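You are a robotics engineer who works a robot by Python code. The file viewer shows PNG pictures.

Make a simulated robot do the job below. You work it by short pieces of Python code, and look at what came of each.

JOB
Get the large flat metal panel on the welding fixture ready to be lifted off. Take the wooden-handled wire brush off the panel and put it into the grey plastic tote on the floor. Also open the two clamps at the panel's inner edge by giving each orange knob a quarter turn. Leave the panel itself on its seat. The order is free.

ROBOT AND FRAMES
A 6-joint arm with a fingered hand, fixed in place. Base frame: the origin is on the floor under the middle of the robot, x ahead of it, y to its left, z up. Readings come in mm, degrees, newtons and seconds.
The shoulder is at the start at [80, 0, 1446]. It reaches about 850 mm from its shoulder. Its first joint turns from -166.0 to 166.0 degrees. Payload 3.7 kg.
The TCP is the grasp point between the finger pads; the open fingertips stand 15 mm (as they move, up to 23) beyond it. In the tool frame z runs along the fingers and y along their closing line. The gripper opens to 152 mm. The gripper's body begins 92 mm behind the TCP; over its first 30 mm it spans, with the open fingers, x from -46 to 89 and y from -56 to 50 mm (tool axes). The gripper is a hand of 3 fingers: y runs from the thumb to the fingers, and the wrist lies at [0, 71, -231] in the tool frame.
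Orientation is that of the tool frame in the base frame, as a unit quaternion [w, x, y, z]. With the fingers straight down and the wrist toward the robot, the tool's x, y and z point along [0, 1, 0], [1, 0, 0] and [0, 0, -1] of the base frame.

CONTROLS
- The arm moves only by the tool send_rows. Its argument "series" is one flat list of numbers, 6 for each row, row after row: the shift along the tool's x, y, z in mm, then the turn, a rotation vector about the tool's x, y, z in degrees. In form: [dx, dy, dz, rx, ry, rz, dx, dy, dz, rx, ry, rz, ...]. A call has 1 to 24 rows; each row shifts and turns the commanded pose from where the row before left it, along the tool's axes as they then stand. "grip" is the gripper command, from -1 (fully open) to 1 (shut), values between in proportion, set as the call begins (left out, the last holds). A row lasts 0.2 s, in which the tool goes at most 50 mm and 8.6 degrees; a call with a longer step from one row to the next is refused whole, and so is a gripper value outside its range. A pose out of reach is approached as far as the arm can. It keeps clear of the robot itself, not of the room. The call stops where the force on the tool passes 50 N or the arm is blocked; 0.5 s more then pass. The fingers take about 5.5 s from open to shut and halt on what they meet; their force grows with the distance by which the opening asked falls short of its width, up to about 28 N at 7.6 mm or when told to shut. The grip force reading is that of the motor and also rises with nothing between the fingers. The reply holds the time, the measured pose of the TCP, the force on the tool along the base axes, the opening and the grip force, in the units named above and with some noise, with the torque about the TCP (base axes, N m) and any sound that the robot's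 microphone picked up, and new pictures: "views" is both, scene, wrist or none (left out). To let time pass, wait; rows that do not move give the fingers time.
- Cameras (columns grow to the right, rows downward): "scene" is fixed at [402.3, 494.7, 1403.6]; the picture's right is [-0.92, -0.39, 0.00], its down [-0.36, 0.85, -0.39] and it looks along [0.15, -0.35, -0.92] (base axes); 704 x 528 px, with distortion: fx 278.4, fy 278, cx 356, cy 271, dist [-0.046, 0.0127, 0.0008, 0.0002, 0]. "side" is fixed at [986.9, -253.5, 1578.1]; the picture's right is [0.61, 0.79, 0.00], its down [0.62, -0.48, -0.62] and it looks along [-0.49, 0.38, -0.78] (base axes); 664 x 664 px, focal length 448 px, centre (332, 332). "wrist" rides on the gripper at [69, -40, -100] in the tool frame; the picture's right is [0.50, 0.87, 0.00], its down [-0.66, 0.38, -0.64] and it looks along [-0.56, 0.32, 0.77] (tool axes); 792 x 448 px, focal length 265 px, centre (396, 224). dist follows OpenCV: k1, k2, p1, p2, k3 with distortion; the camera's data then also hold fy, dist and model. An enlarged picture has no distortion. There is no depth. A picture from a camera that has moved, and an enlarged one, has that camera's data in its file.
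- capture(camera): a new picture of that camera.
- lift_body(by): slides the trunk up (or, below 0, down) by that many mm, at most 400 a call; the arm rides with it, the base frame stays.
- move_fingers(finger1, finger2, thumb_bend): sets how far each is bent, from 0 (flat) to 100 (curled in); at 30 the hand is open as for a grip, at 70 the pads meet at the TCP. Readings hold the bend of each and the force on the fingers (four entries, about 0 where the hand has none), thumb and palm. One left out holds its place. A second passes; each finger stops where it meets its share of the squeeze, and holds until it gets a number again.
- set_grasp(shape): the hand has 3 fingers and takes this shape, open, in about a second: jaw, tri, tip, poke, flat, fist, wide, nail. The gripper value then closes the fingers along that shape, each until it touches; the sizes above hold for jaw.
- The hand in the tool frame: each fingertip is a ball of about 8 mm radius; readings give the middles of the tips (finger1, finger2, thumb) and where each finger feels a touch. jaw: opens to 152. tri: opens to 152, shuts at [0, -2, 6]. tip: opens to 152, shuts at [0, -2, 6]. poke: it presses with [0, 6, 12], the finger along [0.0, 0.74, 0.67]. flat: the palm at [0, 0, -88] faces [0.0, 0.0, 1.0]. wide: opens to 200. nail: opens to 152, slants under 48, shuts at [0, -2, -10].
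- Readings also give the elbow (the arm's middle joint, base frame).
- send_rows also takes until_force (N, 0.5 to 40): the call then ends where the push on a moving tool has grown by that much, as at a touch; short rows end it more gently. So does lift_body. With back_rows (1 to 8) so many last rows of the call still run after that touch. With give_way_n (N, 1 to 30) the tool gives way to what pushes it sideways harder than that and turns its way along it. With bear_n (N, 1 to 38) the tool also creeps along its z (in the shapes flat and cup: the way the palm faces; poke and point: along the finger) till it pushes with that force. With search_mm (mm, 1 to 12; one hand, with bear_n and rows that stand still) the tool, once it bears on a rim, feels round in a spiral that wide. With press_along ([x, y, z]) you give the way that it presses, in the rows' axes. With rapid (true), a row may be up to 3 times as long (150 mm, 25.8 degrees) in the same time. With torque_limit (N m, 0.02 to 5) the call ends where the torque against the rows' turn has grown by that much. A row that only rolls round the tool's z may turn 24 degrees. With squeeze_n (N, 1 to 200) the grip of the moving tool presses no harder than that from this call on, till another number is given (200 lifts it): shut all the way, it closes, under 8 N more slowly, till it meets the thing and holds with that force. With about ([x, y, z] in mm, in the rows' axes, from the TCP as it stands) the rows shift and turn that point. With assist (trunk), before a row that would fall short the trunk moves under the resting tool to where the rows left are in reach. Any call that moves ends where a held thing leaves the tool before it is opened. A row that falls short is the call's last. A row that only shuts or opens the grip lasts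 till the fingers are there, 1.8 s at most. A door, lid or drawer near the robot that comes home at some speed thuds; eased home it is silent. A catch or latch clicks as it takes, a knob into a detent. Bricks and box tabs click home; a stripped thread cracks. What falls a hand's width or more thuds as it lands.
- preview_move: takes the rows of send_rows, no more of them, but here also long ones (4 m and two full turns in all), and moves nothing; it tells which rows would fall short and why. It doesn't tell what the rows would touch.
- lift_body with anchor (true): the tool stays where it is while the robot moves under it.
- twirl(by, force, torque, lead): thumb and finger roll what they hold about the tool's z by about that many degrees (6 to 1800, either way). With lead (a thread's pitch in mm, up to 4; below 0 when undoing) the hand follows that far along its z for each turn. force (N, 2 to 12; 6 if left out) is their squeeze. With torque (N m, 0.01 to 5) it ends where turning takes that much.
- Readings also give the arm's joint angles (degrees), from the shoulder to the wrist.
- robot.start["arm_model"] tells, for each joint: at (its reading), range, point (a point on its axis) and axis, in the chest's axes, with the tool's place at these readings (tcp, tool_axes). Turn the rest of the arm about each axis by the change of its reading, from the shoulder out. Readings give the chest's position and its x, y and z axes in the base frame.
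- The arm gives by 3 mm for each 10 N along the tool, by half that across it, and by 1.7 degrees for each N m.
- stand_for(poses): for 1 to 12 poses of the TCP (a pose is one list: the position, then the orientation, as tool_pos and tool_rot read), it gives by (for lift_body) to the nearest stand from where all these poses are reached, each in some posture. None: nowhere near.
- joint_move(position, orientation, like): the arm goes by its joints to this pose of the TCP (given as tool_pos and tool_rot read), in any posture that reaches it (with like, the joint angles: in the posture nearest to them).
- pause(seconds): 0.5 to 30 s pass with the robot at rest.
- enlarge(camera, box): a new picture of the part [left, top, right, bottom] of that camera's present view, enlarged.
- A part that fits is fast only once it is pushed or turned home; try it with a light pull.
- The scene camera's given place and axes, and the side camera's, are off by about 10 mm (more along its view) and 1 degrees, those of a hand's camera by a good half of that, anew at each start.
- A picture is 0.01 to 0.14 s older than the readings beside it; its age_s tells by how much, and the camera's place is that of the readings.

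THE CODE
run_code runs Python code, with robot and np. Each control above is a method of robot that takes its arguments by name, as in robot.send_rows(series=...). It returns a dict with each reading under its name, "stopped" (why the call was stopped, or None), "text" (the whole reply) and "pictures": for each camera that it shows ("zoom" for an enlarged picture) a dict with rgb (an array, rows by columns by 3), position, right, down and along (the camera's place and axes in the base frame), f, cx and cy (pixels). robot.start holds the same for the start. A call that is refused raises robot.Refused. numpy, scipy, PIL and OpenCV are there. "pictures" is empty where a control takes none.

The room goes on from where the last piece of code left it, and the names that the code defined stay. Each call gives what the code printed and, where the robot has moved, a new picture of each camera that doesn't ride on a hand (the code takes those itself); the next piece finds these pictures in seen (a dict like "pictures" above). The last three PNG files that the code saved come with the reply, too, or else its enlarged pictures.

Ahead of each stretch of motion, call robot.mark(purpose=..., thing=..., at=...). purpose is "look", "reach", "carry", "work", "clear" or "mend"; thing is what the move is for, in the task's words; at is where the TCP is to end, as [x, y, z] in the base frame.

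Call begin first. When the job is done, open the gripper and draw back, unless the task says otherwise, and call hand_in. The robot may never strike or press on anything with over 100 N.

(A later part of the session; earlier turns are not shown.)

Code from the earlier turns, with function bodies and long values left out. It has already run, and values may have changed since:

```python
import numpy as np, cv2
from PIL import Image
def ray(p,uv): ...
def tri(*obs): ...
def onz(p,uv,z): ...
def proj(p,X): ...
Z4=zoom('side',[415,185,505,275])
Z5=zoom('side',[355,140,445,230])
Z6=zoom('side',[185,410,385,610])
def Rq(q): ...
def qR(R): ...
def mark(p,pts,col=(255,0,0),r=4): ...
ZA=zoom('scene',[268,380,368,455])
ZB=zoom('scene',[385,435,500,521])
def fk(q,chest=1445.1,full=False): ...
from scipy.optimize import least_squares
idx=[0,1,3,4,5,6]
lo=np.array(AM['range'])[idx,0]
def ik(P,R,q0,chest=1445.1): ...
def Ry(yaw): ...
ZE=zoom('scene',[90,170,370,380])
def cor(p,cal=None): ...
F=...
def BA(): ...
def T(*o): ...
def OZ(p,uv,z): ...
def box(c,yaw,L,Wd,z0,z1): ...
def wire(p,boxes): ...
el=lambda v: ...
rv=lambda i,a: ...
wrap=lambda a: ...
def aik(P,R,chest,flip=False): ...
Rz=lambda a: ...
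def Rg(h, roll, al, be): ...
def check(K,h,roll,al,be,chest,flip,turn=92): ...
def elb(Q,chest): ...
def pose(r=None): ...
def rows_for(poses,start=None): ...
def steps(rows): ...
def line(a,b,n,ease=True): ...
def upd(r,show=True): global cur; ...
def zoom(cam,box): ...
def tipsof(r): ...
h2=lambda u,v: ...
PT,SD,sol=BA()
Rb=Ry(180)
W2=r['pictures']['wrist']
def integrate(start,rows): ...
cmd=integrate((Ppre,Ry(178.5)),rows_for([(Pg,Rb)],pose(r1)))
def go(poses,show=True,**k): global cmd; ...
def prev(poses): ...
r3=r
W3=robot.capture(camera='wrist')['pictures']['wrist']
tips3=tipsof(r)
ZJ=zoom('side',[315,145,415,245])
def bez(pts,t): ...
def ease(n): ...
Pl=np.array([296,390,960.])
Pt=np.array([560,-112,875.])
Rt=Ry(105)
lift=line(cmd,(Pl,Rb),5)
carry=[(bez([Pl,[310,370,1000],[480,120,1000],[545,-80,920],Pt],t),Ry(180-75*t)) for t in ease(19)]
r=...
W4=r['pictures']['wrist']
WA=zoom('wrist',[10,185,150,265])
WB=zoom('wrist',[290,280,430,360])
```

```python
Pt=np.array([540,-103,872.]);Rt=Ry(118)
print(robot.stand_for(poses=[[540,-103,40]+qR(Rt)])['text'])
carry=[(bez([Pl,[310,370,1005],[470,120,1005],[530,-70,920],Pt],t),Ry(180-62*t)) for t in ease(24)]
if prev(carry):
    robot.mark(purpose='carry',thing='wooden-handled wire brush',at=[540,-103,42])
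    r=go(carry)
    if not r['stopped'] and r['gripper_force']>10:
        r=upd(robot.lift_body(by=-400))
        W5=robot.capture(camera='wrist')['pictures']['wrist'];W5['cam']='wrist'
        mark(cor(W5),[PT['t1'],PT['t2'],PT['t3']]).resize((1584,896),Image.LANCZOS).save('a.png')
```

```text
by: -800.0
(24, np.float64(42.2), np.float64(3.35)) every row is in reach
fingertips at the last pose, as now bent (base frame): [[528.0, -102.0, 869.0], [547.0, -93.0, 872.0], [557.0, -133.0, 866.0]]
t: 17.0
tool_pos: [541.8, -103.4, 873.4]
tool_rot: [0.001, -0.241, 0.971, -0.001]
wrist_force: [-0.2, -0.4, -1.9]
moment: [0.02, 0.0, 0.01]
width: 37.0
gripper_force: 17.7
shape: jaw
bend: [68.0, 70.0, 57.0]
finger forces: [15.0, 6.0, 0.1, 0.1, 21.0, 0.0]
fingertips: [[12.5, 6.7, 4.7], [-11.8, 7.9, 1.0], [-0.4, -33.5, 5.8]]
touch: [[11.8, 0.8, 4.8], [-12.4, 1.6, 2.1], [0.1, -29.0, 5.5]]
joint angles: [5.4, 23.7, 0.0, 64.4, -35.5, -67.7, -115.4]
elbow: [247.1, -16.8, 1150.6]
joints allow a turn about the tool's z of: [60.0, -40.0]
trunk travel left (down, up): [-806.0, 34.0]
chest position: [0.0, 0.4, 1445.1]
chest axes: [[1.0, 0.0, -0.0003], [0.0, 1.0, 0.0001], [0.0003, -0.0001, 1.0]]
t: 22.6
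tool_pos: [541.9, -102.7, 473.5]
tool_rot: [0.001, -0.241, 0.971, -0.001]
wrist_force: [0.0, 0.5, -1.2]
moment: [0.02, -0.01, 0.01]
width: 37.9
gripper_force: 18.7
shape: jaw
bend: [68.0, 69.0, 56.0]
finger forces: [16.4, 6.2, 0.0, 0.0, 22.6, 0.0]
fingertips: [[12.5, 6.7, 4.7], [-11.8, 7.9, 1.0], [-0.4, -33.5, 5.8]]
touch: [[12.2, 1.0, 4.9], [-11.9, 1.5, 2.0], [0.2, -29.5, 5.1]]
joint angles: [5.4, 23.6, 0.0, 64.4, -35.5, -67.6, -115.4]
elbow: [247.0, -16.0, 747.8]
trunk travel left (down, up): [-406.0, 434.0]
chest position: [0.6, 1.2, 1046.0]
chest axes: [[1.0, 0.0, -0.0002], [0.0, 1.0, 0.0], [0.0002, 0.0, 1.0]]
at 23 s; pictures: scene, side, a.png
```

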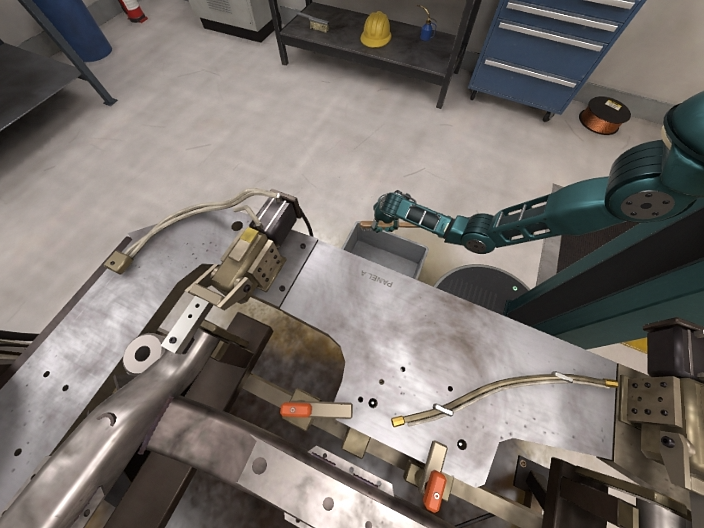

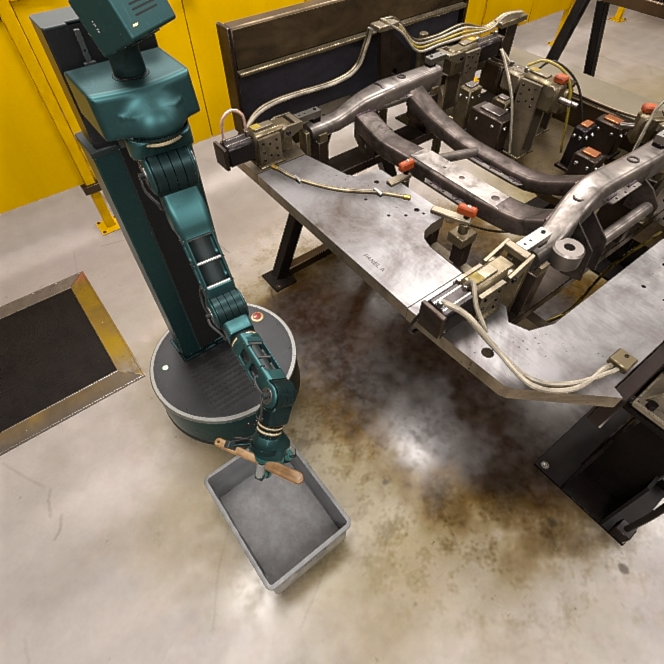

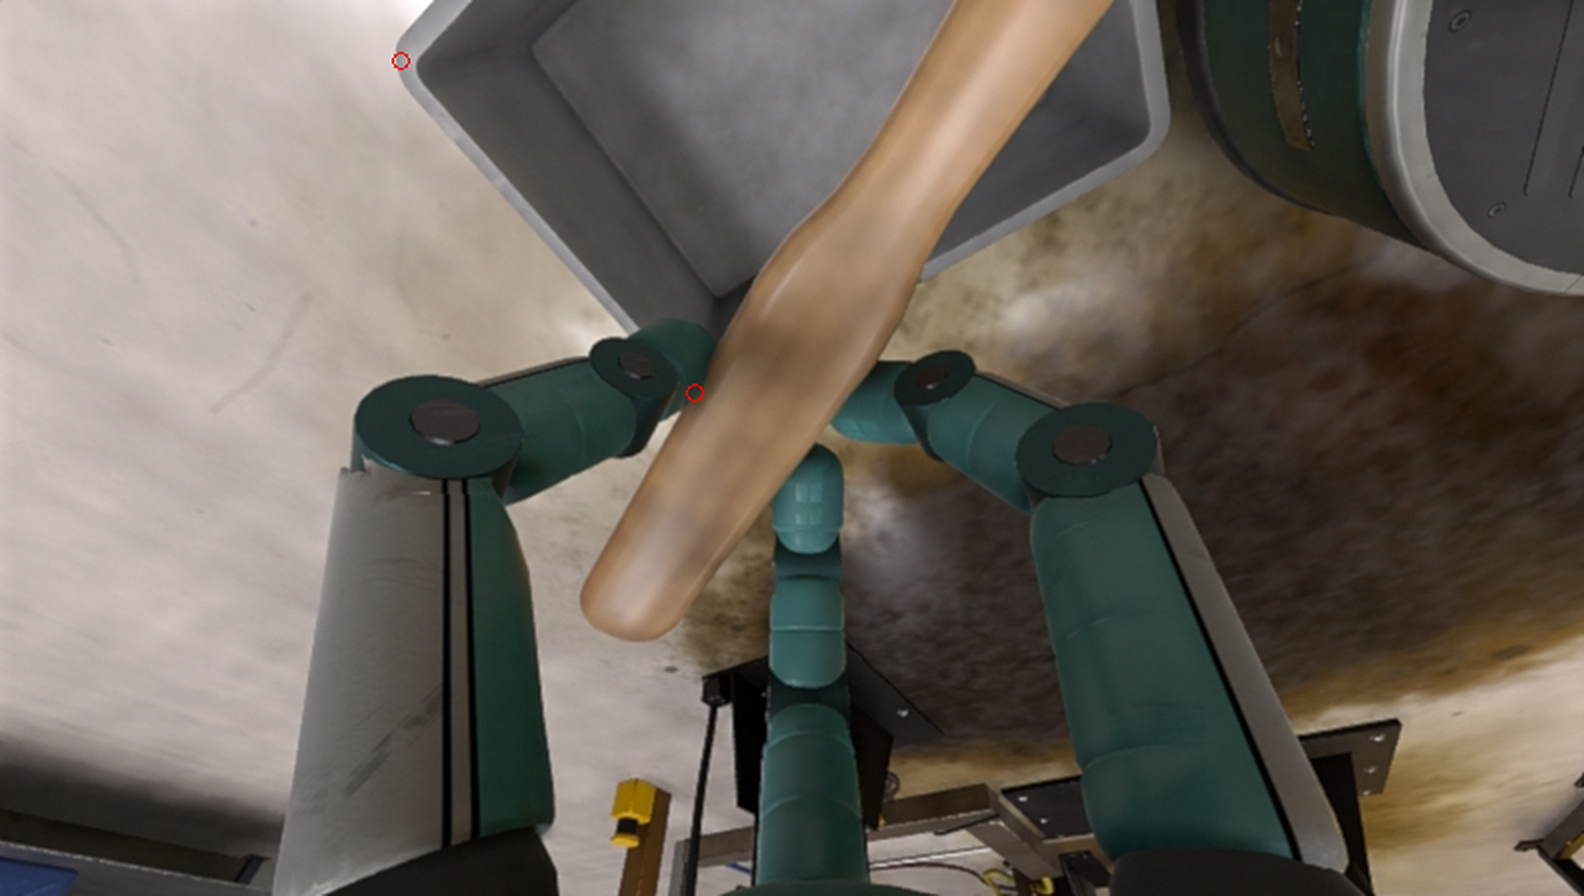

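```python
cmd=(cmd[0]+[0,0,-400],cmd[1])
print('floor corners',[OZ(W5,h2(*uv),5) for uv in [(532,47),(718,298)]],[OZ(Z6,uv,5) for uv in [(116,291),(328,143)]])
print('rim',T((W5,h2(1162,148)),(Z6,(314,63))))
ZL=zoom('side',[195,400,325,530]);ZM=zoom('scene',[335,175,455,265])
Image.fromarray(ZL['rgb']).save('a.png');Image.fromarray(ZM['rgb']).save('b.png')
sd_=seen['side'];sd_['cam']='side'
print('other cylinder end',OZ(sd_,(214,141),962),OZ(sd_,(227,155),962))
for z in (1200,1250,1300): print('chest',OZ(sd_,(188,72),z),OZ(sd_,(95,100),z))
```

```text
floor corners [array([ 715., -265.,    5.]), array([7.168e+02, 1.000e-01, 5.000e+00])] [array([ 345.2, -263. ,    5. ]), array([346.6,   3.7,   5. ])]
rim (array([346.1,   9.4, 193.1]), [2.6, 2.6])
other cylinder end [-102.4  189.2  962. ] [-20.8 182.6 962. ]
chest [  44.3  108.8 1200. ] [  45.1  -81.3 1200. ]
chest [ 165.7   62.7 1250. ] [ 166.4 -102.9 1250. ]
chest [ 287.2   16.6 1300. ] [ 287.8 -124.6 1300. ]
at 23 s; pictures: a.png, b.png
```

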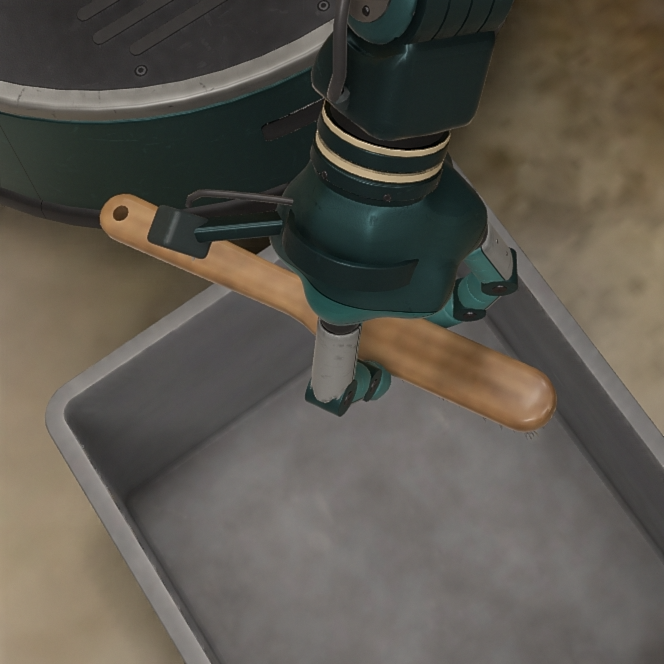

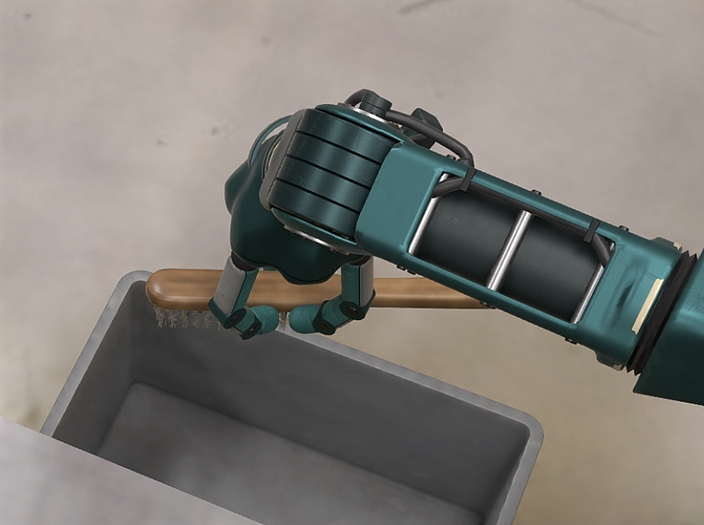

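```python
print('tip',T((ZL,(545,401)),(ZM,(150,284))),'hole',[OZ(ZL,(120,213),z) for z in (440,450,460)])
hh=OZ(ZL,(120,213),450)
if hh[0]>375 and hh[1]>-235:
    r=upd(robot.lift_body(by=-400));cmd=(cmd[0]+[0,0,-400],cmd[1])
    if not r['stopped']:
        down=line(cmd,(np.array([540,-103,34.]),Rt),10,ease=False)
        if prev(down): r=go(down,until_force=2.5,views='wrist')
W6=robot.capture(camera='wrist')['pictures']['wrist'];Image.fromarray(W6['rgb']).resize((1584,896),Image.LANCZOS).save('a.png')
Image.fromarray(zoom('side',[195,420,365,590])['rgb']).save('b.png')
```

```text
tip (array([626. , -74.9, 488.9]), [1.1, 1.1]) hole [array([ 386.2, -188.9,  440. ]), array([ 391.5, -189.4,  450. ]), array([ 396.7, -189.9,  460. ])]
t: 28.2
tool_pos: [541.9, -103.7, 72.6]
tool_rot: [0.001, -0.241, 0.971, -0.001]
wrist_force: [-0.9, 0.0, -1.3]
moment: [0.03, 0.03, -0.01]
width: 38.3
gripper_force: 17.6
shape: jaw
bend: [68.0, 69.0, 56.0]
finger forces: [16.5, 5.9, 0.0, 0.1, 22.5, 0.0]
fingertips: [[12.5, 6.7, 4.7], [-11.8, 7.9, 1.0], [-0.4, -33.5, 5.8]]
touch: [[12.2, 0.5, 4.5], [-12.1, 1.7, 1.2], [0.1, -28.4, 5.5]]
joint angles: [5.3, 23.7, 0.0, 64.4, -35.5, -67.7, -115.4]
elbow: [246.9, -13.5, 348.3]
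trunk travel left (down, up): [-6.0, 834.0]
chest position: [0.2, -0.0, 646.6]
chest axes: [[1.0, 0.0, -0.0002], [0.0, 1.0, 0.0], [0.0002, 0.0, 1.0]]
(10, np.float64(3.8), np.float64(0.0)) every row is in reach
fingertips at the last pose, as now bent (base frame): [[527.0, -102.0, 31.0], [549.0, -90.0, 34.0], [557.0, -132.0, 29.0]]
t: 31.0
tool_pos: [541.0, -101.1, 37.8]
tool_rot: [0.0, -0.241, 0.971, -0.001]
wrist_force: [0.5, -0.2, 0.4]
moment: [0.0, 0.02, 0.0]
width: 38.4
gripper_force: 18.4
shape: jaw
bend: [68.0, 69.0, 56.0]
finger forces: [16.5, 6.0, 0.0, 0.0, 22.7, 0.0]
fingertips: [[12.5, 6.7, 4.7], [-11.8, 7.9, 1.0], [-0.4, -33.5, 5.8]]
touch: [[11.5, 2.7, 4.5], [-11.4, 1.0, 2.1], [0.1, -28.4, 5.1]]
joint angles: [5.2, 25.8, 0.0, 52.9, -38.4, -60.3, -109.0]
elbow: [259.6, -13.2, 352.8]
joints allow a turn about the tool's z of: [30.0, -40.0]
trunk travel left (down, up): [-7.0, 833.0]
chest position: [0.1, -0.0, 646.5]
chest axes: [[1.0, 0.0, -0.0001], [0.0, 1.0, 0.0], [0.0001, 0.0, 1.0]]
stopped in row 10: the force on the tool changed by as much as was asked; the commanded pose now lies on the row's line, as far along as the tool got
at 31 s; pictures: scene, side, a.png, b.png
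```

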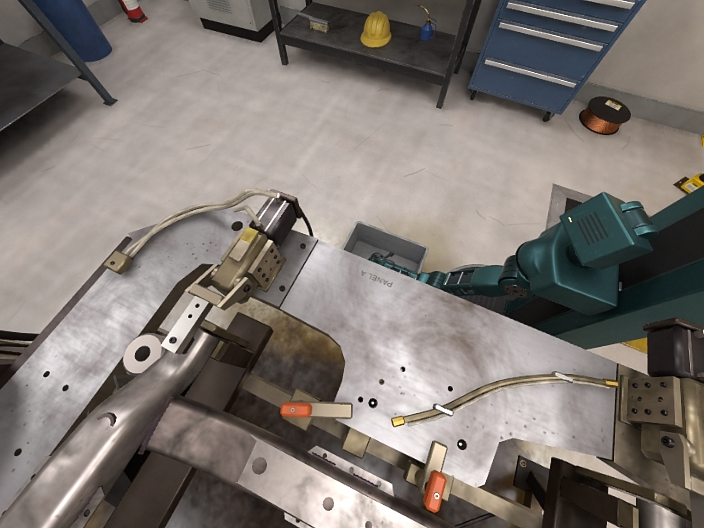

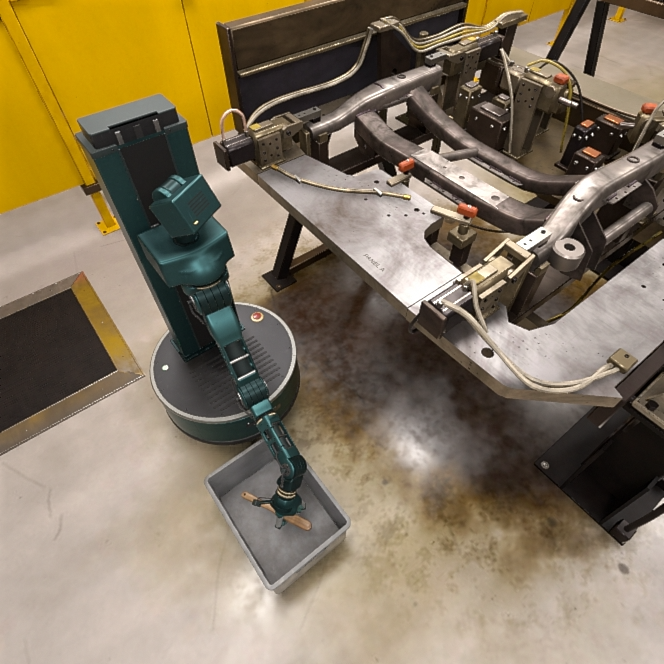

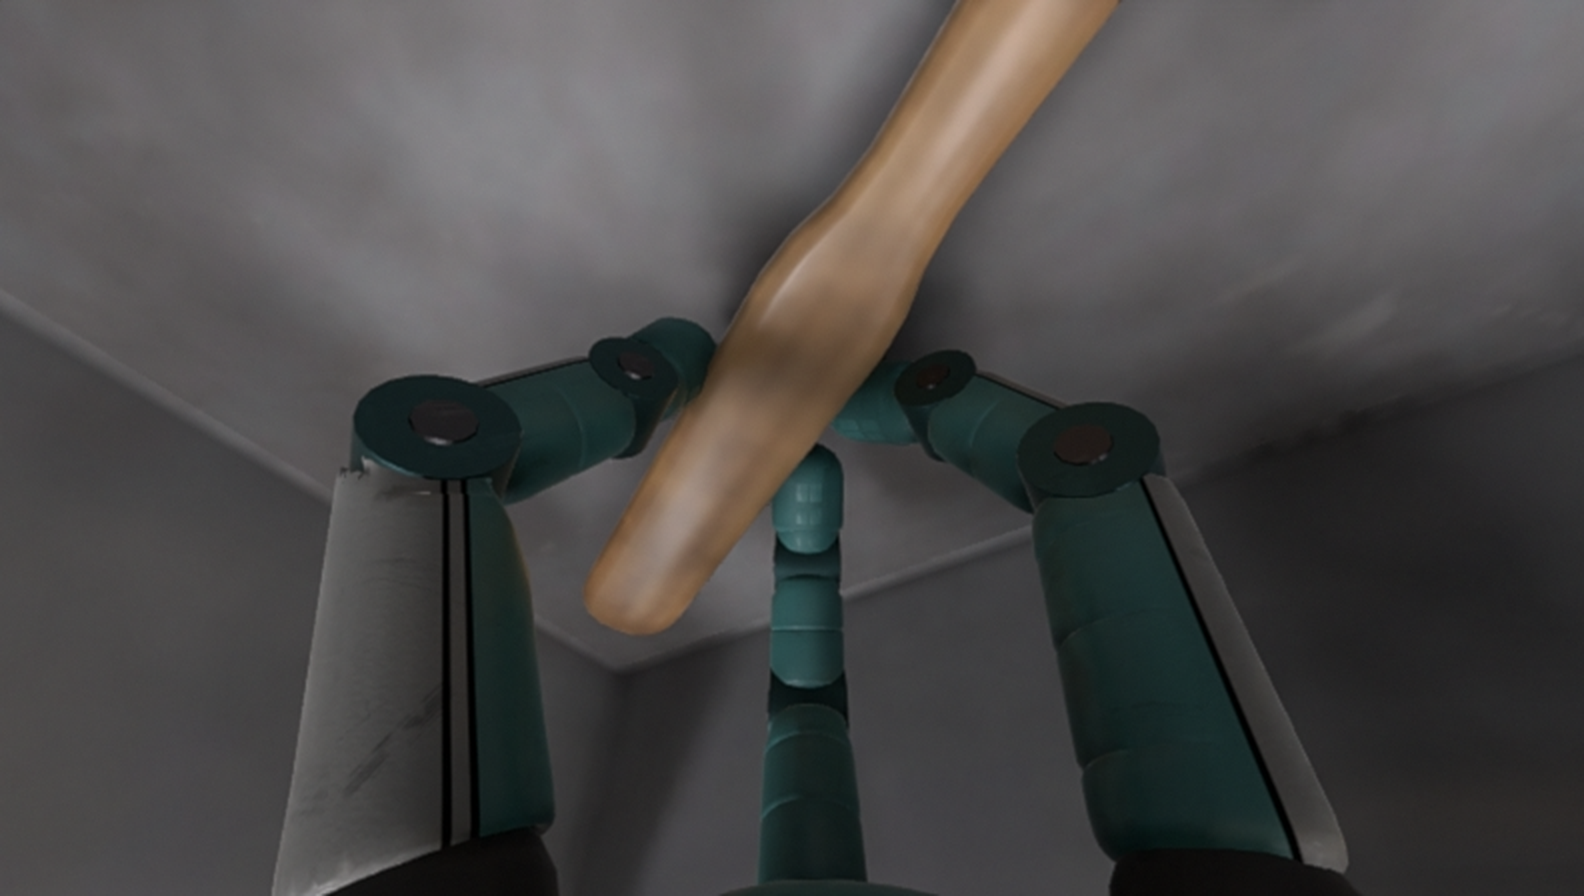

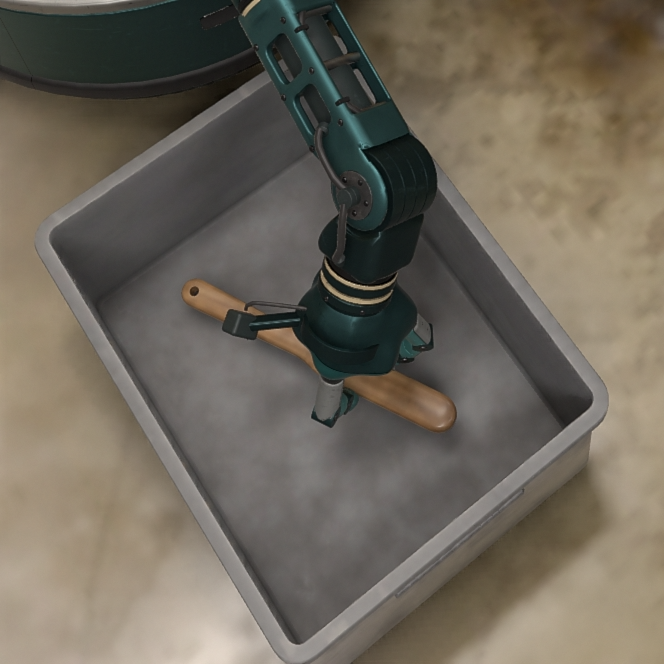

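```python
cmd=(np.array([540,-103,37.5]),Rt)
robot.mark(purpose='clear',thing='wooden-handled wire brush',at=[540,-103,438])
r=go([cmd],grip=0.0,views='wrist')
if r['width']>65:
    r=upd(robot.lift_body(by=400));cmd=(cmd[0]+[0,0,400],cmd[1])
W6=robot.capture(camera='wrist')['pictures']['wrist'];Image.fromarray(W6['rgb']).save('a.png')
Image.fromarray(zoom('side',[195,420,365,590])['rgb']).save('b.png')
```

```text
t: 32.7
tool_pos: [541.0, -101.1, 37.5]
tool_rot: [0.001, -0.241, 0.971, -0.001]
wrist_force: [0.4, 0.1, -0.6]
mean force: [0.07, 0.13, -0.23]
moment: [-0.01, 0.01, 0.0]
width: 76.1
gripper_force: 0.0
shape: jaw
bend: [50.0, 50.0, 50.0]
finger forces: [0.1, 0.0, 0.0, 0.0, 0.0, 0.0]
fingertips: [[40.2, 23.6, 6.0], [-40.1, 23.1, 6.4], [-0.3, -46.8, 6.0]]
joint angles: [5.2, 25.8, 0.0, 52.9, -38.4, -60.2, -109.0]
elbow: [259.6, -13.2, 352.8]
joints allow a turn about the tool's z of: [30.0, -40.0]
trunk travel left (down, up): [-7.0, 833.0]
chest position: [0.1, -0.0, 646.5]
chest axes: [[1.0, 0.0, 0.0], [0.0, 1.0, 0.0], [0.0, 0.0, 1.0]]
t: 37.9
tool_pos: [541.8, -102.2, 436.9]
tool_rot: [0.001, -0.241, 0.971, -0.001]
wrist_force: [0.0, 0.7, -0.3]
moment: [0.0, 0.0, -0.01]
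width: 75.9
gripper_force: 0.0
shape: jaw
bend: [50.0, 50.0, 50.0]
finger forces: [0.0, 0.0, 0.0, 0.0, 0.0, 0.1]
fingertips: [[40.2, 23.6, 6.0], [-40.1, 23.1, 6.4], [0.7, -46.4, 6.1]]
joint angles: [5.3, 25.7, 0.0, 53.0, -38.4, -60.1, -109.0]
elbow: [258.7, -13.6, 749.5]
trunk travel left (down, up): [-407.0, 433.0]
chest position: [0.1, 0.0, 1046.2]
chest axes: [[1.0, 0.0, 0.0], [0.0, 1.0, 0.0], [0.0, 0.0, 1.0]]
at 38 s; pictures: scene, side, a.png, b.png
```

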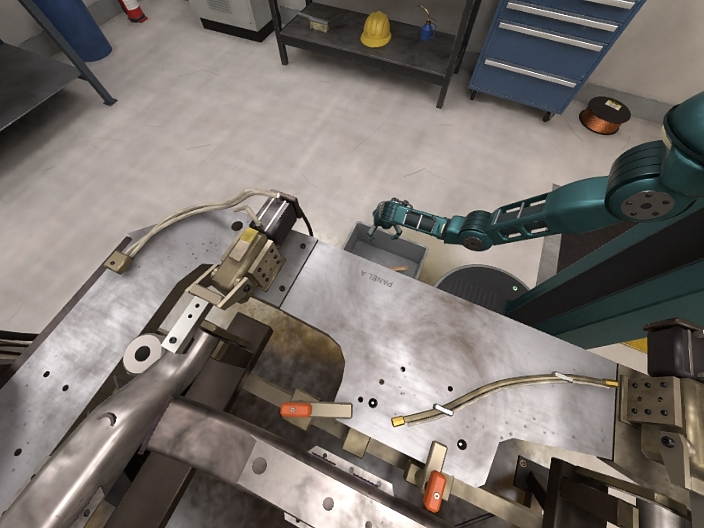

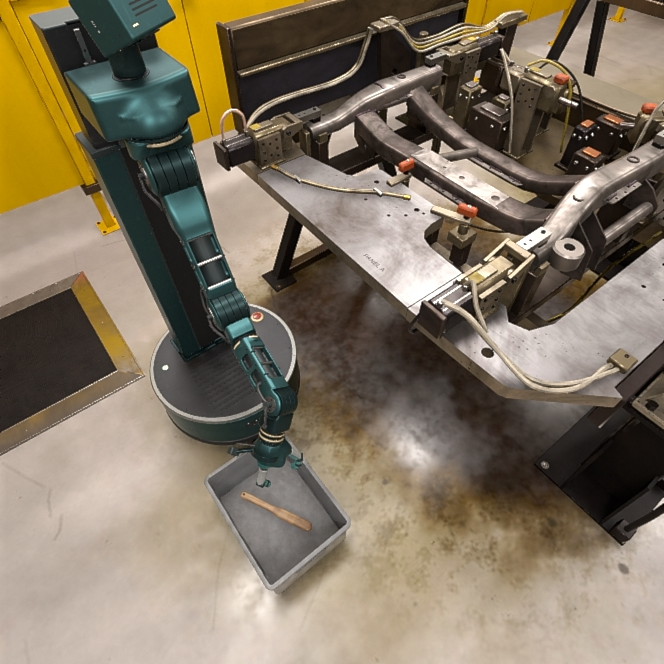

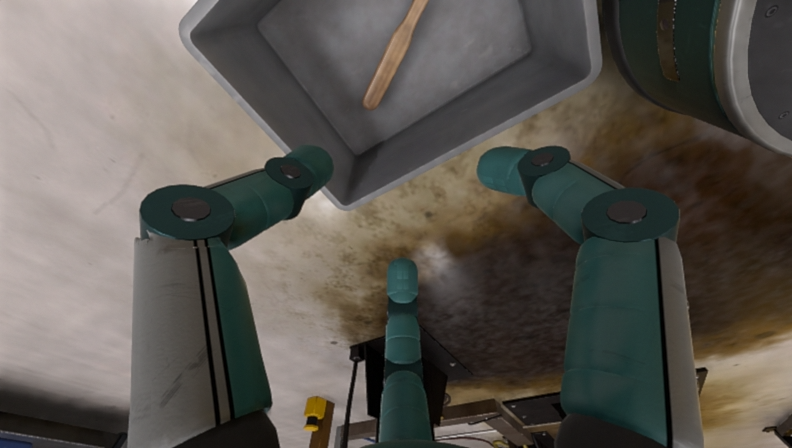

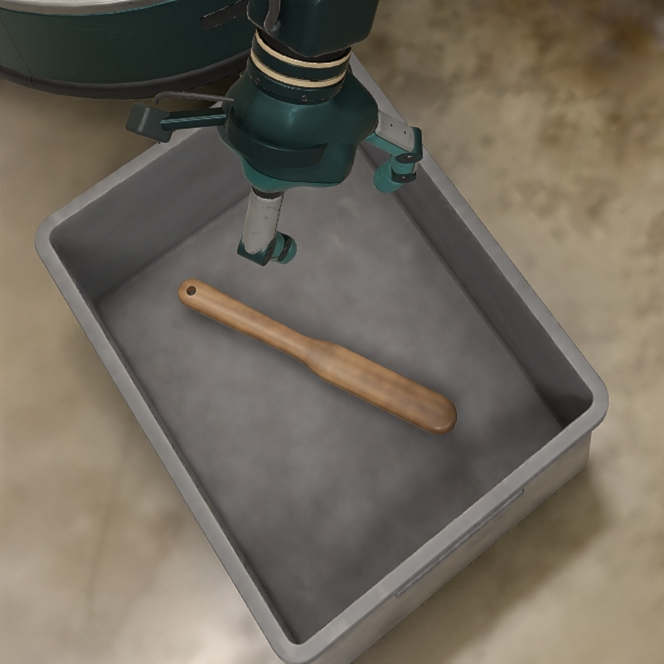

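```python
F['knobA'].append((WA,(249,316)));F['knobB'].append((WB,(352,780-448)));F['knobB'].append((W2,h2(685,776)))
F['p6'].append((W2,h2(857,467)));F['p1'].append((W4,(325,151.5)));F['p2'].append((W4,(276.5,172)))
F['A_bn']=[(WA,(91,260)),(ZA,(114,179),2),(Z4,(440,188),2)];F['A_fn']=[(WA,(437,291)),(ZA,(280,184),2),(Z4,(333,153),2)]
F['A_ff']=[(WA,(483,352)),(ZA,(276,231),2),(Z4,(343,134),2)];F['A_bf']=[(WA,(153,322)),(ZA,(111,227),2),(Z4,(450,168),2)]
F['B_fl']=[(WB,(378,706-448)),(ZB,(1023-704,254),2)];F['B_fr']=[(WB,(434,721-448)),(ZB,(1066-704,275),2)]
F['B_br']=[(WB,(347,811-448)),(ZB,(1021-704,454),2)];F['B_bl']=[(WB,(291,799-448)),(ZB,(977-704,433),2)]
PT,SD,sol=BA()
for n in PT:
    if n[0] in 'kABp': print(n,PT[n].round(1),SD[n].round(1))
print('side face',[T((WA,a),(Z4,b)) for a,b in [((103,210),(436,202)),((441,242),(329,166)),((231,133),(426,245)),((547,165),(320,209))]])
print('arm tip',T((ZA,(578,170)),(Z4,(124,181))),T((ZA,(575,256)),(Z4,(143,152))))
print('B arm tip',T((ZB,(1008-704,49)),(Z5,(925-664,317))),T((ZB,(1075-704,81)),(Z5,(903-664,295))))
print('plate corner',T((WB,(413,833-448)),(Z5,(1074-664,110))))
ZN=zoom('side',[365,140,485,260]);Image.fromarray(ZN['rgb']).save('a.png')
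ZO=zoom('scene',[260,360,480,525]);Image.fromarray(ZO['rgb']).save('b.png')
```

```text
cost 33.187386492313394 230 max 2.4831357769519036 3 {'scene': array([-1.79,  5.45, 12.12,  1.74,  0.16, -0.62]), 'side': array([ 2.5 , -7.7 , -8.37, -0.77, -0.34,  0.12]), 'wrist': array([-4.81, -1.96,  1.39, -0.54,  0.07, -0.24])} [879.08896857 181.43346895]
knobA [480.4 550.1 927.4] [0.7 0.9 0.8]
knobB [251.2 565.5 932.4] [0.7 0.9 0.9]
p1 [343.4 421.2 879.2] [0.5 0.6 0.8]
p2 [369.8 455.6 879.1] [0.6 0.7 0.8]
p3 [391.9 495.6 879.2] [0.6 0.8 0.8]
p4 [370.8 492.3 879.3] [0.6 0.8 0.9]
p5 [216.  492.7 879. ] [0.8 0.8 0.9]
pc [595.6 246.6 879. ] [0.9 0.9 0.9]
p6 [257.4 418.8 879. ] [0.7 0.7 0.9]
A_bn [497.2 551.5 925.1] [0.8 0.9 0.8]
A_fn [462.8 537.9 924.5] [0.7 0.9 0.8]
A_ff [458.7 546.5 925.4] [0.7 0.9 0.9]
A_bf [492.7 560.1 925.8] [0.7 0.9 0.8]
B_fl [256.  544.8 930.6] [0.8 0.9 1.1]
B_fr [245.5 544.7 930.5] [0.8 0.9 1.1]
B_br [245.8 580.9 931.2] [0.8 1.  1.1]
B_bl [256.3 581.3 931.5] [0.8 1.  1.1]
side face [(array([498.5, 547.8, 921.3]), [0.4, 0.4]), (array([464.6, 534.7, 921. ]), [0.7, 0.7]), (array([499.2, 548.6, 904.9]), [0.0, 0.0]), (array([465. , 535.5, 904.5]), [0.2, 0.2])]
arm tip (array([403.4, 509.6, 891.6]), [0.5, 0.5]) (array([396.4, 526.4, 891.5]), [0.1, 0.1])
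B arm tip (array([258.2, 505.6, 891.6]), [2.1, 2.1]) (array([241.8, 506.8, 892.6]), [0.2, 0.2])
plate corner (array([221.7, 606.5, 919.4]), [0.4, 0.4])
at 38 s; pictures: a.png, b.png
```

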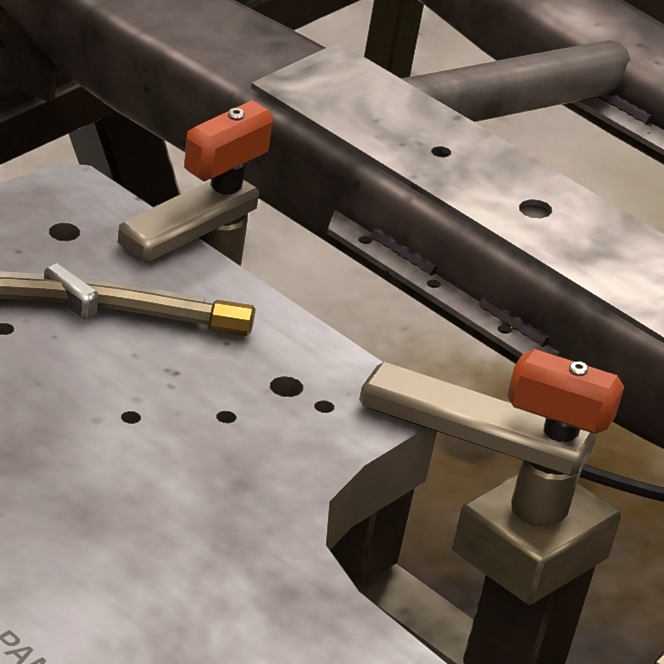

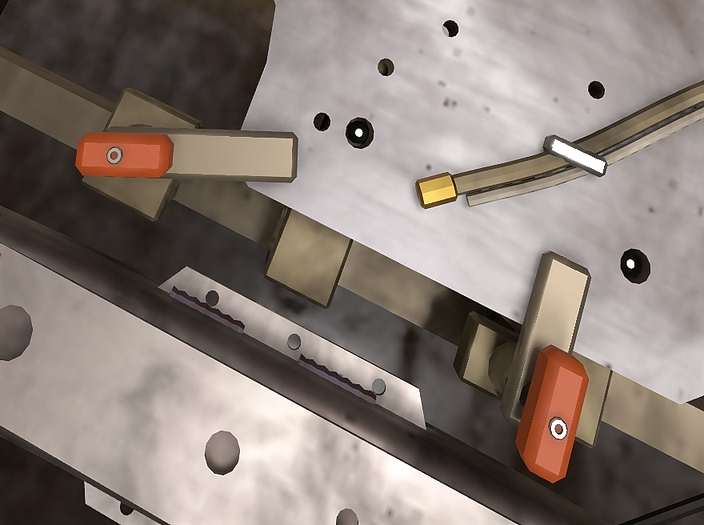

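```python
AXA=np.array([480.4,550.1,913]);CA=np.array([477.9,549.0,913]);hA=201.6
AXB=np.array([251.2,565.5,919]);CB=np.array([250.9,562.9,919]);hB=269.6
rad=np.array([[.866,.5,0],[-.866,.5,0],[0,-1,0]])
def contacts(P,R,C,h,sep=14.8):
    K=Rz(h).inv();o=K.apply(P+R.apply([0,0,5.5])-C);out=[]
    for d in K.apply(R.apply(rad)):
        s=np.sign(d[1]);rr=(s*sep-o[1])/d[1];out.append(np.r_[o+rr*d,rr])
    return np.array(out)
def place(C,h,R,spread=14.0):
    def f(x):
        c=contacts(C+x,R,C,h);s=np.sign(c[:,1]);two=c[s==np.sign(s.sum())];one=c[s!=np.sign(s.sum())][0]
        return [two[:,0].mean(),two[:,2].mean()+.1*one[2],np.linalg.norm(two[0,:3]-two[1,:3])/2-spread]
    return C+least_squares(f,Rz(h).apply([0,-6,0])*np.sign(-contacts(C,R,C,h)[:,1].sum())+[0,0,5]).x
def turn(g,AX,angs): return [(AX+Rz(a).apply(g[0]-AX),Rz(a)*g[1]) for a in angs]
BOX=[([-150,245,0],[1000,1200,880]),([620,215,0],[740,545,1000]),([0,600,0],[700,700,922]),([590,480,0],[780,900,975]),([-150,180,0],[60,560,1000]),([-100,480,0],[90,900,975]),([60,270,0],[335,510,895])]
KB_=[([455,533,0],[502,566,928]),([240,540,0],[262,586,933])]
def spheres(q,chest,rr=34):
    P,R,pts=fk(q,chest,True);M=R.as_matrix()
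    s=[(P+M@(d*rr+[0,0,6]),8) for d in rad]+[(P+M@(d*58+[0,0,-40]),15) for d in rad]+[(P+M@[72,-42,-104],22),(P+M@[0,0,-125],58),(P+M@[0,40,-190],45),(pts[5],60),(pts[3],65),((pts[3]+pts[5])/2,55),((3*pts[3]+pts[5])/4,58)]
    return np.array([a for a,b in s]),np.array([b for a,b in s])
def clear(q,chest,boxes=BOX,rr=34):
    c,r_=spheres(q,chest,rr)
    out=[]
    for l,h in boxes:
        e=np.maximum(np.array(l)-c,c-np.array(h));out.append(np.linalg.norm(np.maximum(e,0),axis=1)+np.minimum(e.max(1),0)-r_)
    return np.min(out,0)
for roll,al,be,ch in [(-80,35,10,1150),(-80,35,8,1160),(-75,33,9,1150),(-70,32,8,1150),(-80,37,9,1165)]:
    R=Rg(hA,roll,al,be);P=place(CA,hA,R);print('A',roll,al,be,ch,P.round(1));print(contacts(P,R,CA,hA).round(1))
    for p,r_ in turn((P,R),AXA,[0,45,90,100]):
        q,d=aik(p,r_,ch);print('  ',round(d),None if q is None else (q.round(),clear(q,ch).round()))
for roll,al,be,ch in [(-145,18,-3,1320),(-148,20,-5,1330),(-145,16,0,1315)]:
    R=Rg(hB,roll,al,be);P=place(CB,hB,R);print('B',roll,al,be,ch,P.round(1));print(contacts(P,R,CB,hB).round(1))
    for p,r_ in turn((P,R),AXB,[0,45,90,100]):
        q,d=aik(p,r_,ch);print('  ',round(d),None if q is None else (q.round(),clear(q,ch,rr=24).round()))
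```

```text
A -80 35 10 1150 [475.1 554.5 918. ]
[[ 11.4 -14.8  -8.   18.2]
 [-11.4 -14.8   8.2  14.1]
 [ -5.7  14.8  -1.   22.1]]
   593 (array([ -65.,   69.,    0.,   38.,  -49., -100.,  -53.]), array([  9.,  12.,  23.,  28.,  47.,  51.,  55.,  73., 125., 138., 103.,
       136., 121.]))
   531 (array([ -55.,   55.,    0.,   72.,  -24.,  -84., -102.]), array([  9.,  14.,  23.,  28.,  51.,  50.,  55.,  78., 149., 160.,  24.,
        95.,  60.]))
   576 (array([ -44.,   64.,    0.,   50.,   18.,  -70., -151.]), array([  9.,  33.,  23.,  28.,  65.,  35.,   1.,  26.,  91., 107.,  80.,
       134., 100.]))
   598 (array([ -43.,   72.,    0.,   33.,   28.,  -65., -165.]), array([  9.,  38.,  23.,  28.,  69.,  28., -20.,  17.,  75.,  88., 122.,
       158., 136.]))
A -80 35 8 1160 [475.4 554.9 918.5]
[[ 11.4 -14.8  -8.1  18.7]
 [-11.4 -14.8   8.1  13.5]
 [ -6.1  14.8   0.2  22.1]]
   599 (array([-66.,  71.,   0.,  33., -51., -99., -51.]), array([  9.,  12.,  24.,  28.,  46.,  54.,  57.,  72., 123., 135., 113.,
       145., 135.]))
   531 (array([ -56.,   53.,    0.,   72.,  -26.,  -82., -102.]), array([  9.,  13.,  24.,  28.,  50.,  51.,  57.,  81., 149., 157.,  28.,
        96.,  63.]))
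   571 (array([ -44.,   62.,    0.,   54.,   17.,  -68., -151.]), array([  9.,  32.,  24.,  28.,  65.,  36.,   2.,  29.,  95., 111.,  77.,
       129.,  97.]))
   593 (array([ -43.,   68.,    0.,   39.,   27.,  -65., -165.]), array([  9.,  38.,  23.,  28.,  69.,  30., -18.,  20.,  78.,  92., 112.,
       152., 127.]))
A -75 33 9 1150 [477.3 556.3 919.7]
[[ 11.7 -14.8  -7.9  20.8]
 [-11.7 -14.8   7.5  11. ]
 [-10.2  14.8   1.8  23.1]]
   598 (array([-65.,  72.,   0.,  34., -51., -98., -57.]), array([ 11.,   9.,  26.,  30.,  45.,  57.,  63.,  74., 126., 139., 113.,
       143., 131.]))
   534 (array([ -55.,   55.,    0.,   71.,  -24.,  -82., -107.]), array([ 10.,  12.,  26.,  30.,  49.,  48.,  63.,  79., 153., 162.,  28.,
        98.,  64.]))
   575 (array([ -44.,   64.,    0.,   51.,   19.,  -69., -156.]), array([ 10.,  33.,  23.,  30.,  64.,  34.,  -6.,  32.,  96., 111.,  79.,
       133., 100.]))
   597 (array([ -43.,   71.,    0.,   35.,   29.,  -65., -171.]), array([ 10.,  39.,  20.,  30.,  69.,  27., -19.,  23.,  80.,  93., 117.,
       157., 133.]))
A -70 32 8 1150 [479.  558.6 921.1]
[[ 11.8 -14.8  -7.9  23.2]
 [-11.8 -14.8   7.    8. ]
 [-14.8  14.8   4.7  25. ]]
   600 (array([-65.,  73.,   0.,  31., -52., -95., -61.]), array([ 11.,   6.,  30.,  31.,  44.,  63.,  70.,  73., 126., 138., 116.,
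       147., 137.]))
   534 (array([ -56.,   55.,    0.,   71.,  -24.,  -79., -112.]), array([ 11.,  10.,  30.,  31.,  47.,  48.,  70.,  81., 154., 161.,  28.,
        98.,  64.]))
   573 (array([ -45.,   63.,    0.,   53.,   22.,  -68., -162.]), array([ 11.,  33.,  19.,  31.,  65.,  34.,  -8.,  37.,  99., 114.,  76.,
       131.,  97.]))
   594 (array([ -43.,   70.,    0.,   38.,   32.,  -65., -176.]), array([ 11.,  40.,  17.,  31.,  71.,  28., -18.,  29.,  84.,  95., 111.,
       153., 127.]))
A -80 37 9 1165 [475.  554.6 918.1]
[[ 11.1 -14.8  -8.5  18.3]
 [-11.1 -14.8   8.5  13.9]
 [ -5.7  14.8  -0.3  22. ]]
   593 (array([-66.,  67.,   0.,  38., -51., -99., -50.]), array([  8.,  13.,  24.,  26.,  47.,  52.,  52.,  71., 121., 132., 103.,
       135., 123.]))
   526 (array([ -55.,   51.,    0.,   74.,  -25.,  -81., -101.]), array([  8.,  15.,  24.,  25.,  52.,  51.,  52.,  79., 145., 153.,  26.,
        92.,  58.]))
   572 (array([ -43.,   61.,    0.,   53.,   20.,  -67., -151.]), array([  8.,  33.,  24.,  25.,  66.,  35.,   3.,  25.,  89., 104.,  80.,
       129.,  97.]))
   595 (array([ -42.,   68.,    0.,   37.,   30.,  -64., -166.]), array([  8.,  39.,  24.,  25.,  70.,  30., -19.,  15.,  72.,  84., 117.,
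       152., 130.]))
B -145 18 -3 1320 [257.7 558.1 923.1]
[[  4.9 -14.8  -2.8  22. ]
 [-13.3  14.8   4.6  19. ]
 [ 13.3  14.8  -4.   13.2]]
   580 (array([ -77.,   53.,    0.,   48.,  -29., -109.,  -51.]), array([ 28.,  12.,  24.,  53.,  42.,  38.,  80.,  86., 147., 154., 100.,
       134., 119.]))
   563 (array([-73.,  48.,   0.,  58., -26., -91., -96.]), array([ 28.,   4.,  24.,  47.,  42.,  45.,  80.,  79., 161., 173.,  90.,
       140., 117.]))
   577 (array([ -69.,   52.,    0.,   50.,   -6.,  -73., -141.]), array([ 28.,  10.,   6.,  47.,  42.,  11.,  79.,  67., 155., 190., 119.,
       169., 146.]))
   584 (array([ -69.,   54.,    0.,   45.,   -1.,  -70., -152.]), array([ 28.,  13.,   2.,  47.,  43.,  11.,  67.,  65., 153., 188., 131.,
       177., 156.]))
B -148 20 -5 1330 [257.3 559.2 923.1]
[[  2.5 -14.8  -3.2  21.8]
 [-13.1  14.8   5.1  17.9]
 [ 13.1  14.8  -4.5  14.3]]
   577 (array([ -77.,   51.,    0.,   50.,  -29., -109.,  -47.]), array([ 27.,  11.,  24.,  50.,  44.,  37.,  75.,  87., 143., 149.,  98.,
       130., 116.]))
   559 (array([-73.,  46.,   0.,  60., -25., -90., -93.]), array([ 27.,   4.,  24.,  45.,  44.,  46.,  75.,  81., 162., 172.,  89.,
       139., 116.]))
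   578 (array([ -69.,   51.,    0.,   50.,   -5.,  -72., -138.]), array([ 27.,  10.,   7.,  45.,  44.,  10.,  80.,  66., 155., 190., 124.,
       173., 150.]))
   586 (array([ -68.,   54.,    0.,   44.,    0.,  -69., -149.]), array([ 27.,  12.,   3.,  45.,  45.,  10.,  67.,  64., 153., 188., 138.,
       182., 161.]))
B -145 16 0 1315 [257.8 558.6 923.6]
[[  4.5 -14.8  -1.2  21.8]
 [-13.5  14.8   4.   18.5]
 [ 13.5  14.8  -3.7  13.7]]
   588 (array([ -76.,   56.,    0.,   42.,  -27., -109.,  -52.]), array([ 29.,  11.,  25.,  54.,  40.,  39.,  86.,  86., 157., 165., 117.,
       147., 133.]))
   575 (array([-73.,  52.,   0.,  51., -26., -92., -96.]), array([ 29.,   4.,  25.,  51.,  40.,  43.,  86.,  78., 159., 178., 104.,
       149., 128.]))
   584 (array([ -71.,   55.,    0.,   46.,  -10.,  -74., -140.]), array([ 29.,  10.,   6.,  51.,  40.,  12.,  81.,  67., 155., 189., 124.,
       169., 148.]))
   588 (array([ -70.,   56.,    0.,   42.,   -5.,  -71., -151.]), array([ 29.,  13.,   2.,  51.,  40.,  12.,  70.,  66., 154., 188., 133.,
       175., 155.]))
at 38 s; pictures: none, as the robot has not moved
```

```python
ZP=zoom('scene',[160,215,310,330]);ZQ=zoom('side',[455,215,555,315])
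R=Rg(hA,-80,35,9);P=place(CA,hA,R)
cams=[p+r_.apply([69,-40,-100]) for p,r_ in turn((P,R),AXA,[80,90,95,100])];print(np.round(cams))
mark(cor(ZP),cams).save('a.png');mark(cor(ZQ),cams).save('b.png')
P_,R_=pose(r3);mark(cor(ZJ),[P_+R_.apply(np.array([69,-40,-100])-k*np.array([-.56,.32,.77])) for k in (0,10,20,30)]).save('c.png')
```

```text
[[553. 452. 957.]
 [569. 467. 957.]
 [576. 475. 957.]
 [582. 483. 957.]]
at 38 s; pictures: a.png, b.png, c.png
```

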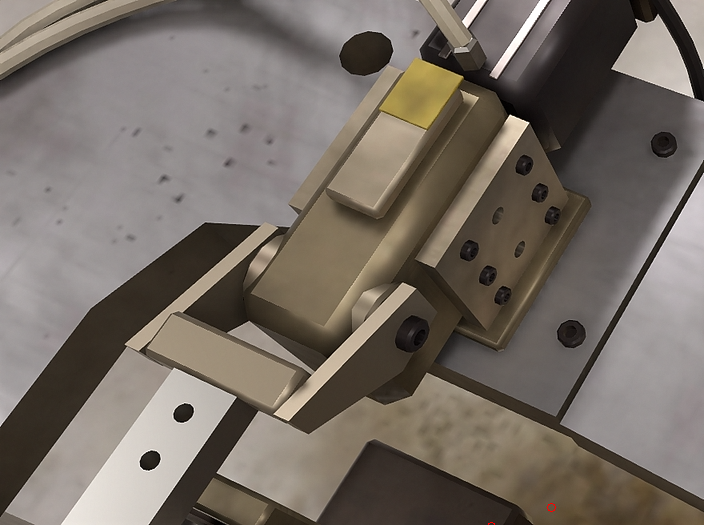

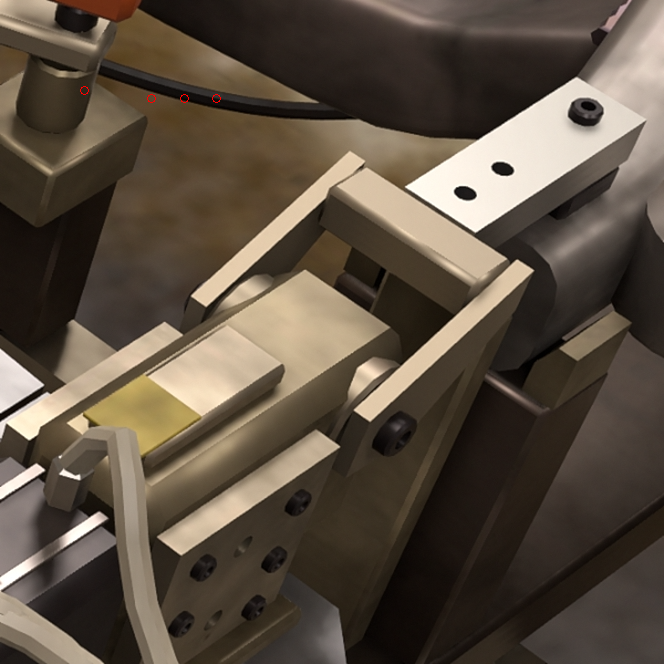

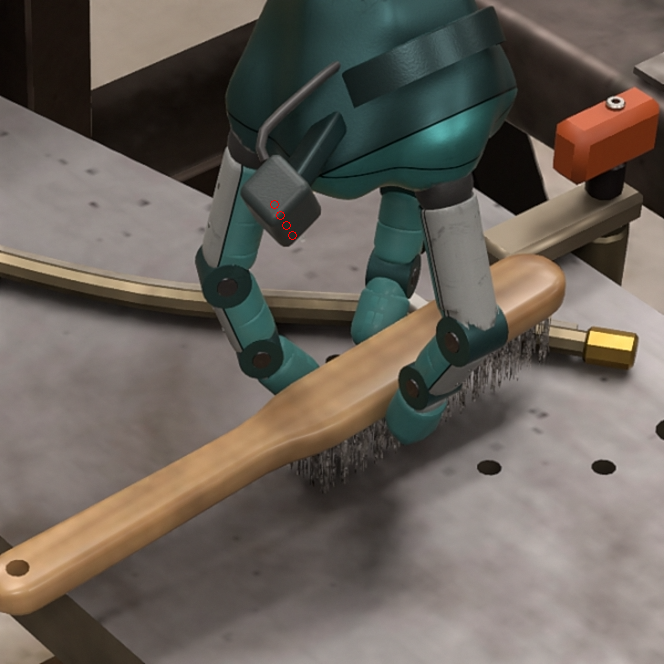

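```python
print('lever',T((ZP,(308,432)),(ZQ,(349,151))),T((ZP,(125,346)),(ZQ,(532,268))),'plate',T((ZP,(433,266)),(ZQ,(167,323))))
print('tube side',[OZ(ZE,uv,945) for uv in [(335,425),(270,520),(328,390)]],'post',[OZ(ZE,(404,430),z) for z in (800,860,920)])
BOX=[([-150,245,0],[1000,1200,880]),([630,215,0],[740,545,1000]),([0,600,0],[700,700,922]),([630,480,0],[780,900,975]),([-150,180,0],[40,560,1000]),([-100,480,0],[90,900,975]),([60,270,0],[335,510,895])]
RA=Rg(hA,-80,36,9);PA=place(CA,hA,RA);CH=1162
print(PA,contacts(PA,RA,CA,hA).round(1))
PAp=PA+np.array([0,0,30])-RA.apply([0,0,25])
qe,d=aik(PAp,RA,CH);print(PAp,qe.round(),d,aik(PA,RA,CH))
qs_,_=aik(cmd[0]+[0,0,CH-1046],cmd[1],CH);print(qs_.round())
N=22;ts=np.arange(N+1)/N
def mk(x):
    c=np.zeros((2,7));c[:,idx]=x.reshape(2,6);return [qs_,c[0],c[1],qe]
def cost(x):
    Q=np.array([bez(mk(x),t) for t in ts]);ps=[fk(q,CH) for q in Q];Pp=np.array([p for p,_ in ps])
    r_=list(np.diff(Pp,axis=0).ravel()/10)+list(np.diff(Q,axis=0).ravel()/4)
    for a,b in zip(ps,ps[1:]): r_+=list(np.degrees((a[1].inv()*b[1]).as_rotvec())/2)
    for t,q in zip(ts,Q):
        r_+=list(np.maximum(0,min(50,18+400*(1-t))-clear(q,CH,BOX+KB_)))
        r_+=list(3*np.maximum(0,lo+[4,4,30,4,4,4]-q[idx]))
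    return np.array(r_)
x0=np.array([[5,60,70,-40,-80,-100],[-25,85,60,-45,-105,-70]],float).ravel()
s=least_squares(cost,x0,max_nfev=40);ctrl=mk(s.x)
for t in ts[::2]:
    q=bez(ctrl,t);p,r_=fk(q,CH);print(p.round(),r_.apply([0,0,1]).round(2),q.round(),clear(q,CH,BOX+KB_).min().round(),clear(q,CH,BOX+KB_).argmin())
```

```text
lever (array([637.2, 467.1, 978.9]), [2.7, 2.7]) (array([708.2, 465.4, 983.3]), [0.1, 0.1]) plate (array([642.3, 389.9, 956. ]), [0.2, 0.2])
tube side [array([630.8, 509.4, 945. ]), array([633.5, 573.4, 945. ]), array([648.6, 492.2, 945. ])] post [array([648. , 493.5, 800. ]), array([623.2, 493.8, 860. ]), array([598.3, 494. , 920. ])]
[475.09349888 554.66400777 918.18900343] [[ 11.3 -14.8  -8.3  18.4]
 [-11.3 -14.8   8.3  13.8]
 [ -5.8  14.8  -0.4  22. ]]
[462.59550519 546.31278361 968.16541975] [ -66.   68.    0.   49.  -53. -107.  -60.] 579.3246234665766 (array([-65.55938564,  68.54932064,   0.        ,  36.9968986 ,
       -50.5931805 , -99.12207275, -50.99226922]), np.float64(594.6376313023925))
[   5.   26.    0.   53.  -38.  -60. -109.]
[ 540. -103.  554.] [ 0. -0. -1.] [   5.   26.    0.   53.  -38.  -60. -109.] 197.0 10
[592. -85. 641.] [ 0.   -0.01 -1.  ] [   2.   34.    0.   58.  -37.  -74. -113.] 185.0 9
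[633. -56. 731.] [ 0.02  0.   -1.  ] [  -1.   42.    0.   61.  -36.  -85. -116.] 149.0 9
[662. -17. 821.] [ 0.06  0.02 -1.  ] [  -5.   51.    0.   63.  -37.  -94. -118.] 119.0 9
[678.  28. 904.] [ 0.1   0.04 -0.99] [  -9.   60.    0.   63.  -38. -101. -119.] 126.0 4
[683.  80. 976.] [ 0.15  0.06 -0.99] [ -14.   67.    0.   63.  -39. -106. -119.] 77.0 4
[ 679.  139. 1033.] [ 0.21  0.09 -0.97] [ -19.   73.    0.   61.  -41. -109. -116.] 50.0 1
[ 666.  207. 1072.] [ 0.27  0.13 -0.95] [ -26.   78.    0.   59.  -44. -111. -111.] 49.0 0
[ 644.  283. 1089.] [ 0.33  0.17 -0.93] [ -34.   80.    0.   57.  -46. -111. -104.] 66.0 0
[ 609.  370. 1081.] [ 0.39  0.22 -0.9 ] [ -43.   79.    0.   54.  -49. -110.  -93.] 67.0 2
[ 552.  462. 1042.] [ 0.44  0.27 -0.85] [ -54.   76.    0.   51.  -51. -109.  -78.] 61.0 2
[463. 546. 968.] [ 0.5   0.33 -0.8 ] [ -66.   68.    0.   49.  -53. -107.  -60.] 19.0 0
at 38 s; pictures: none, as the robot has not moved
```

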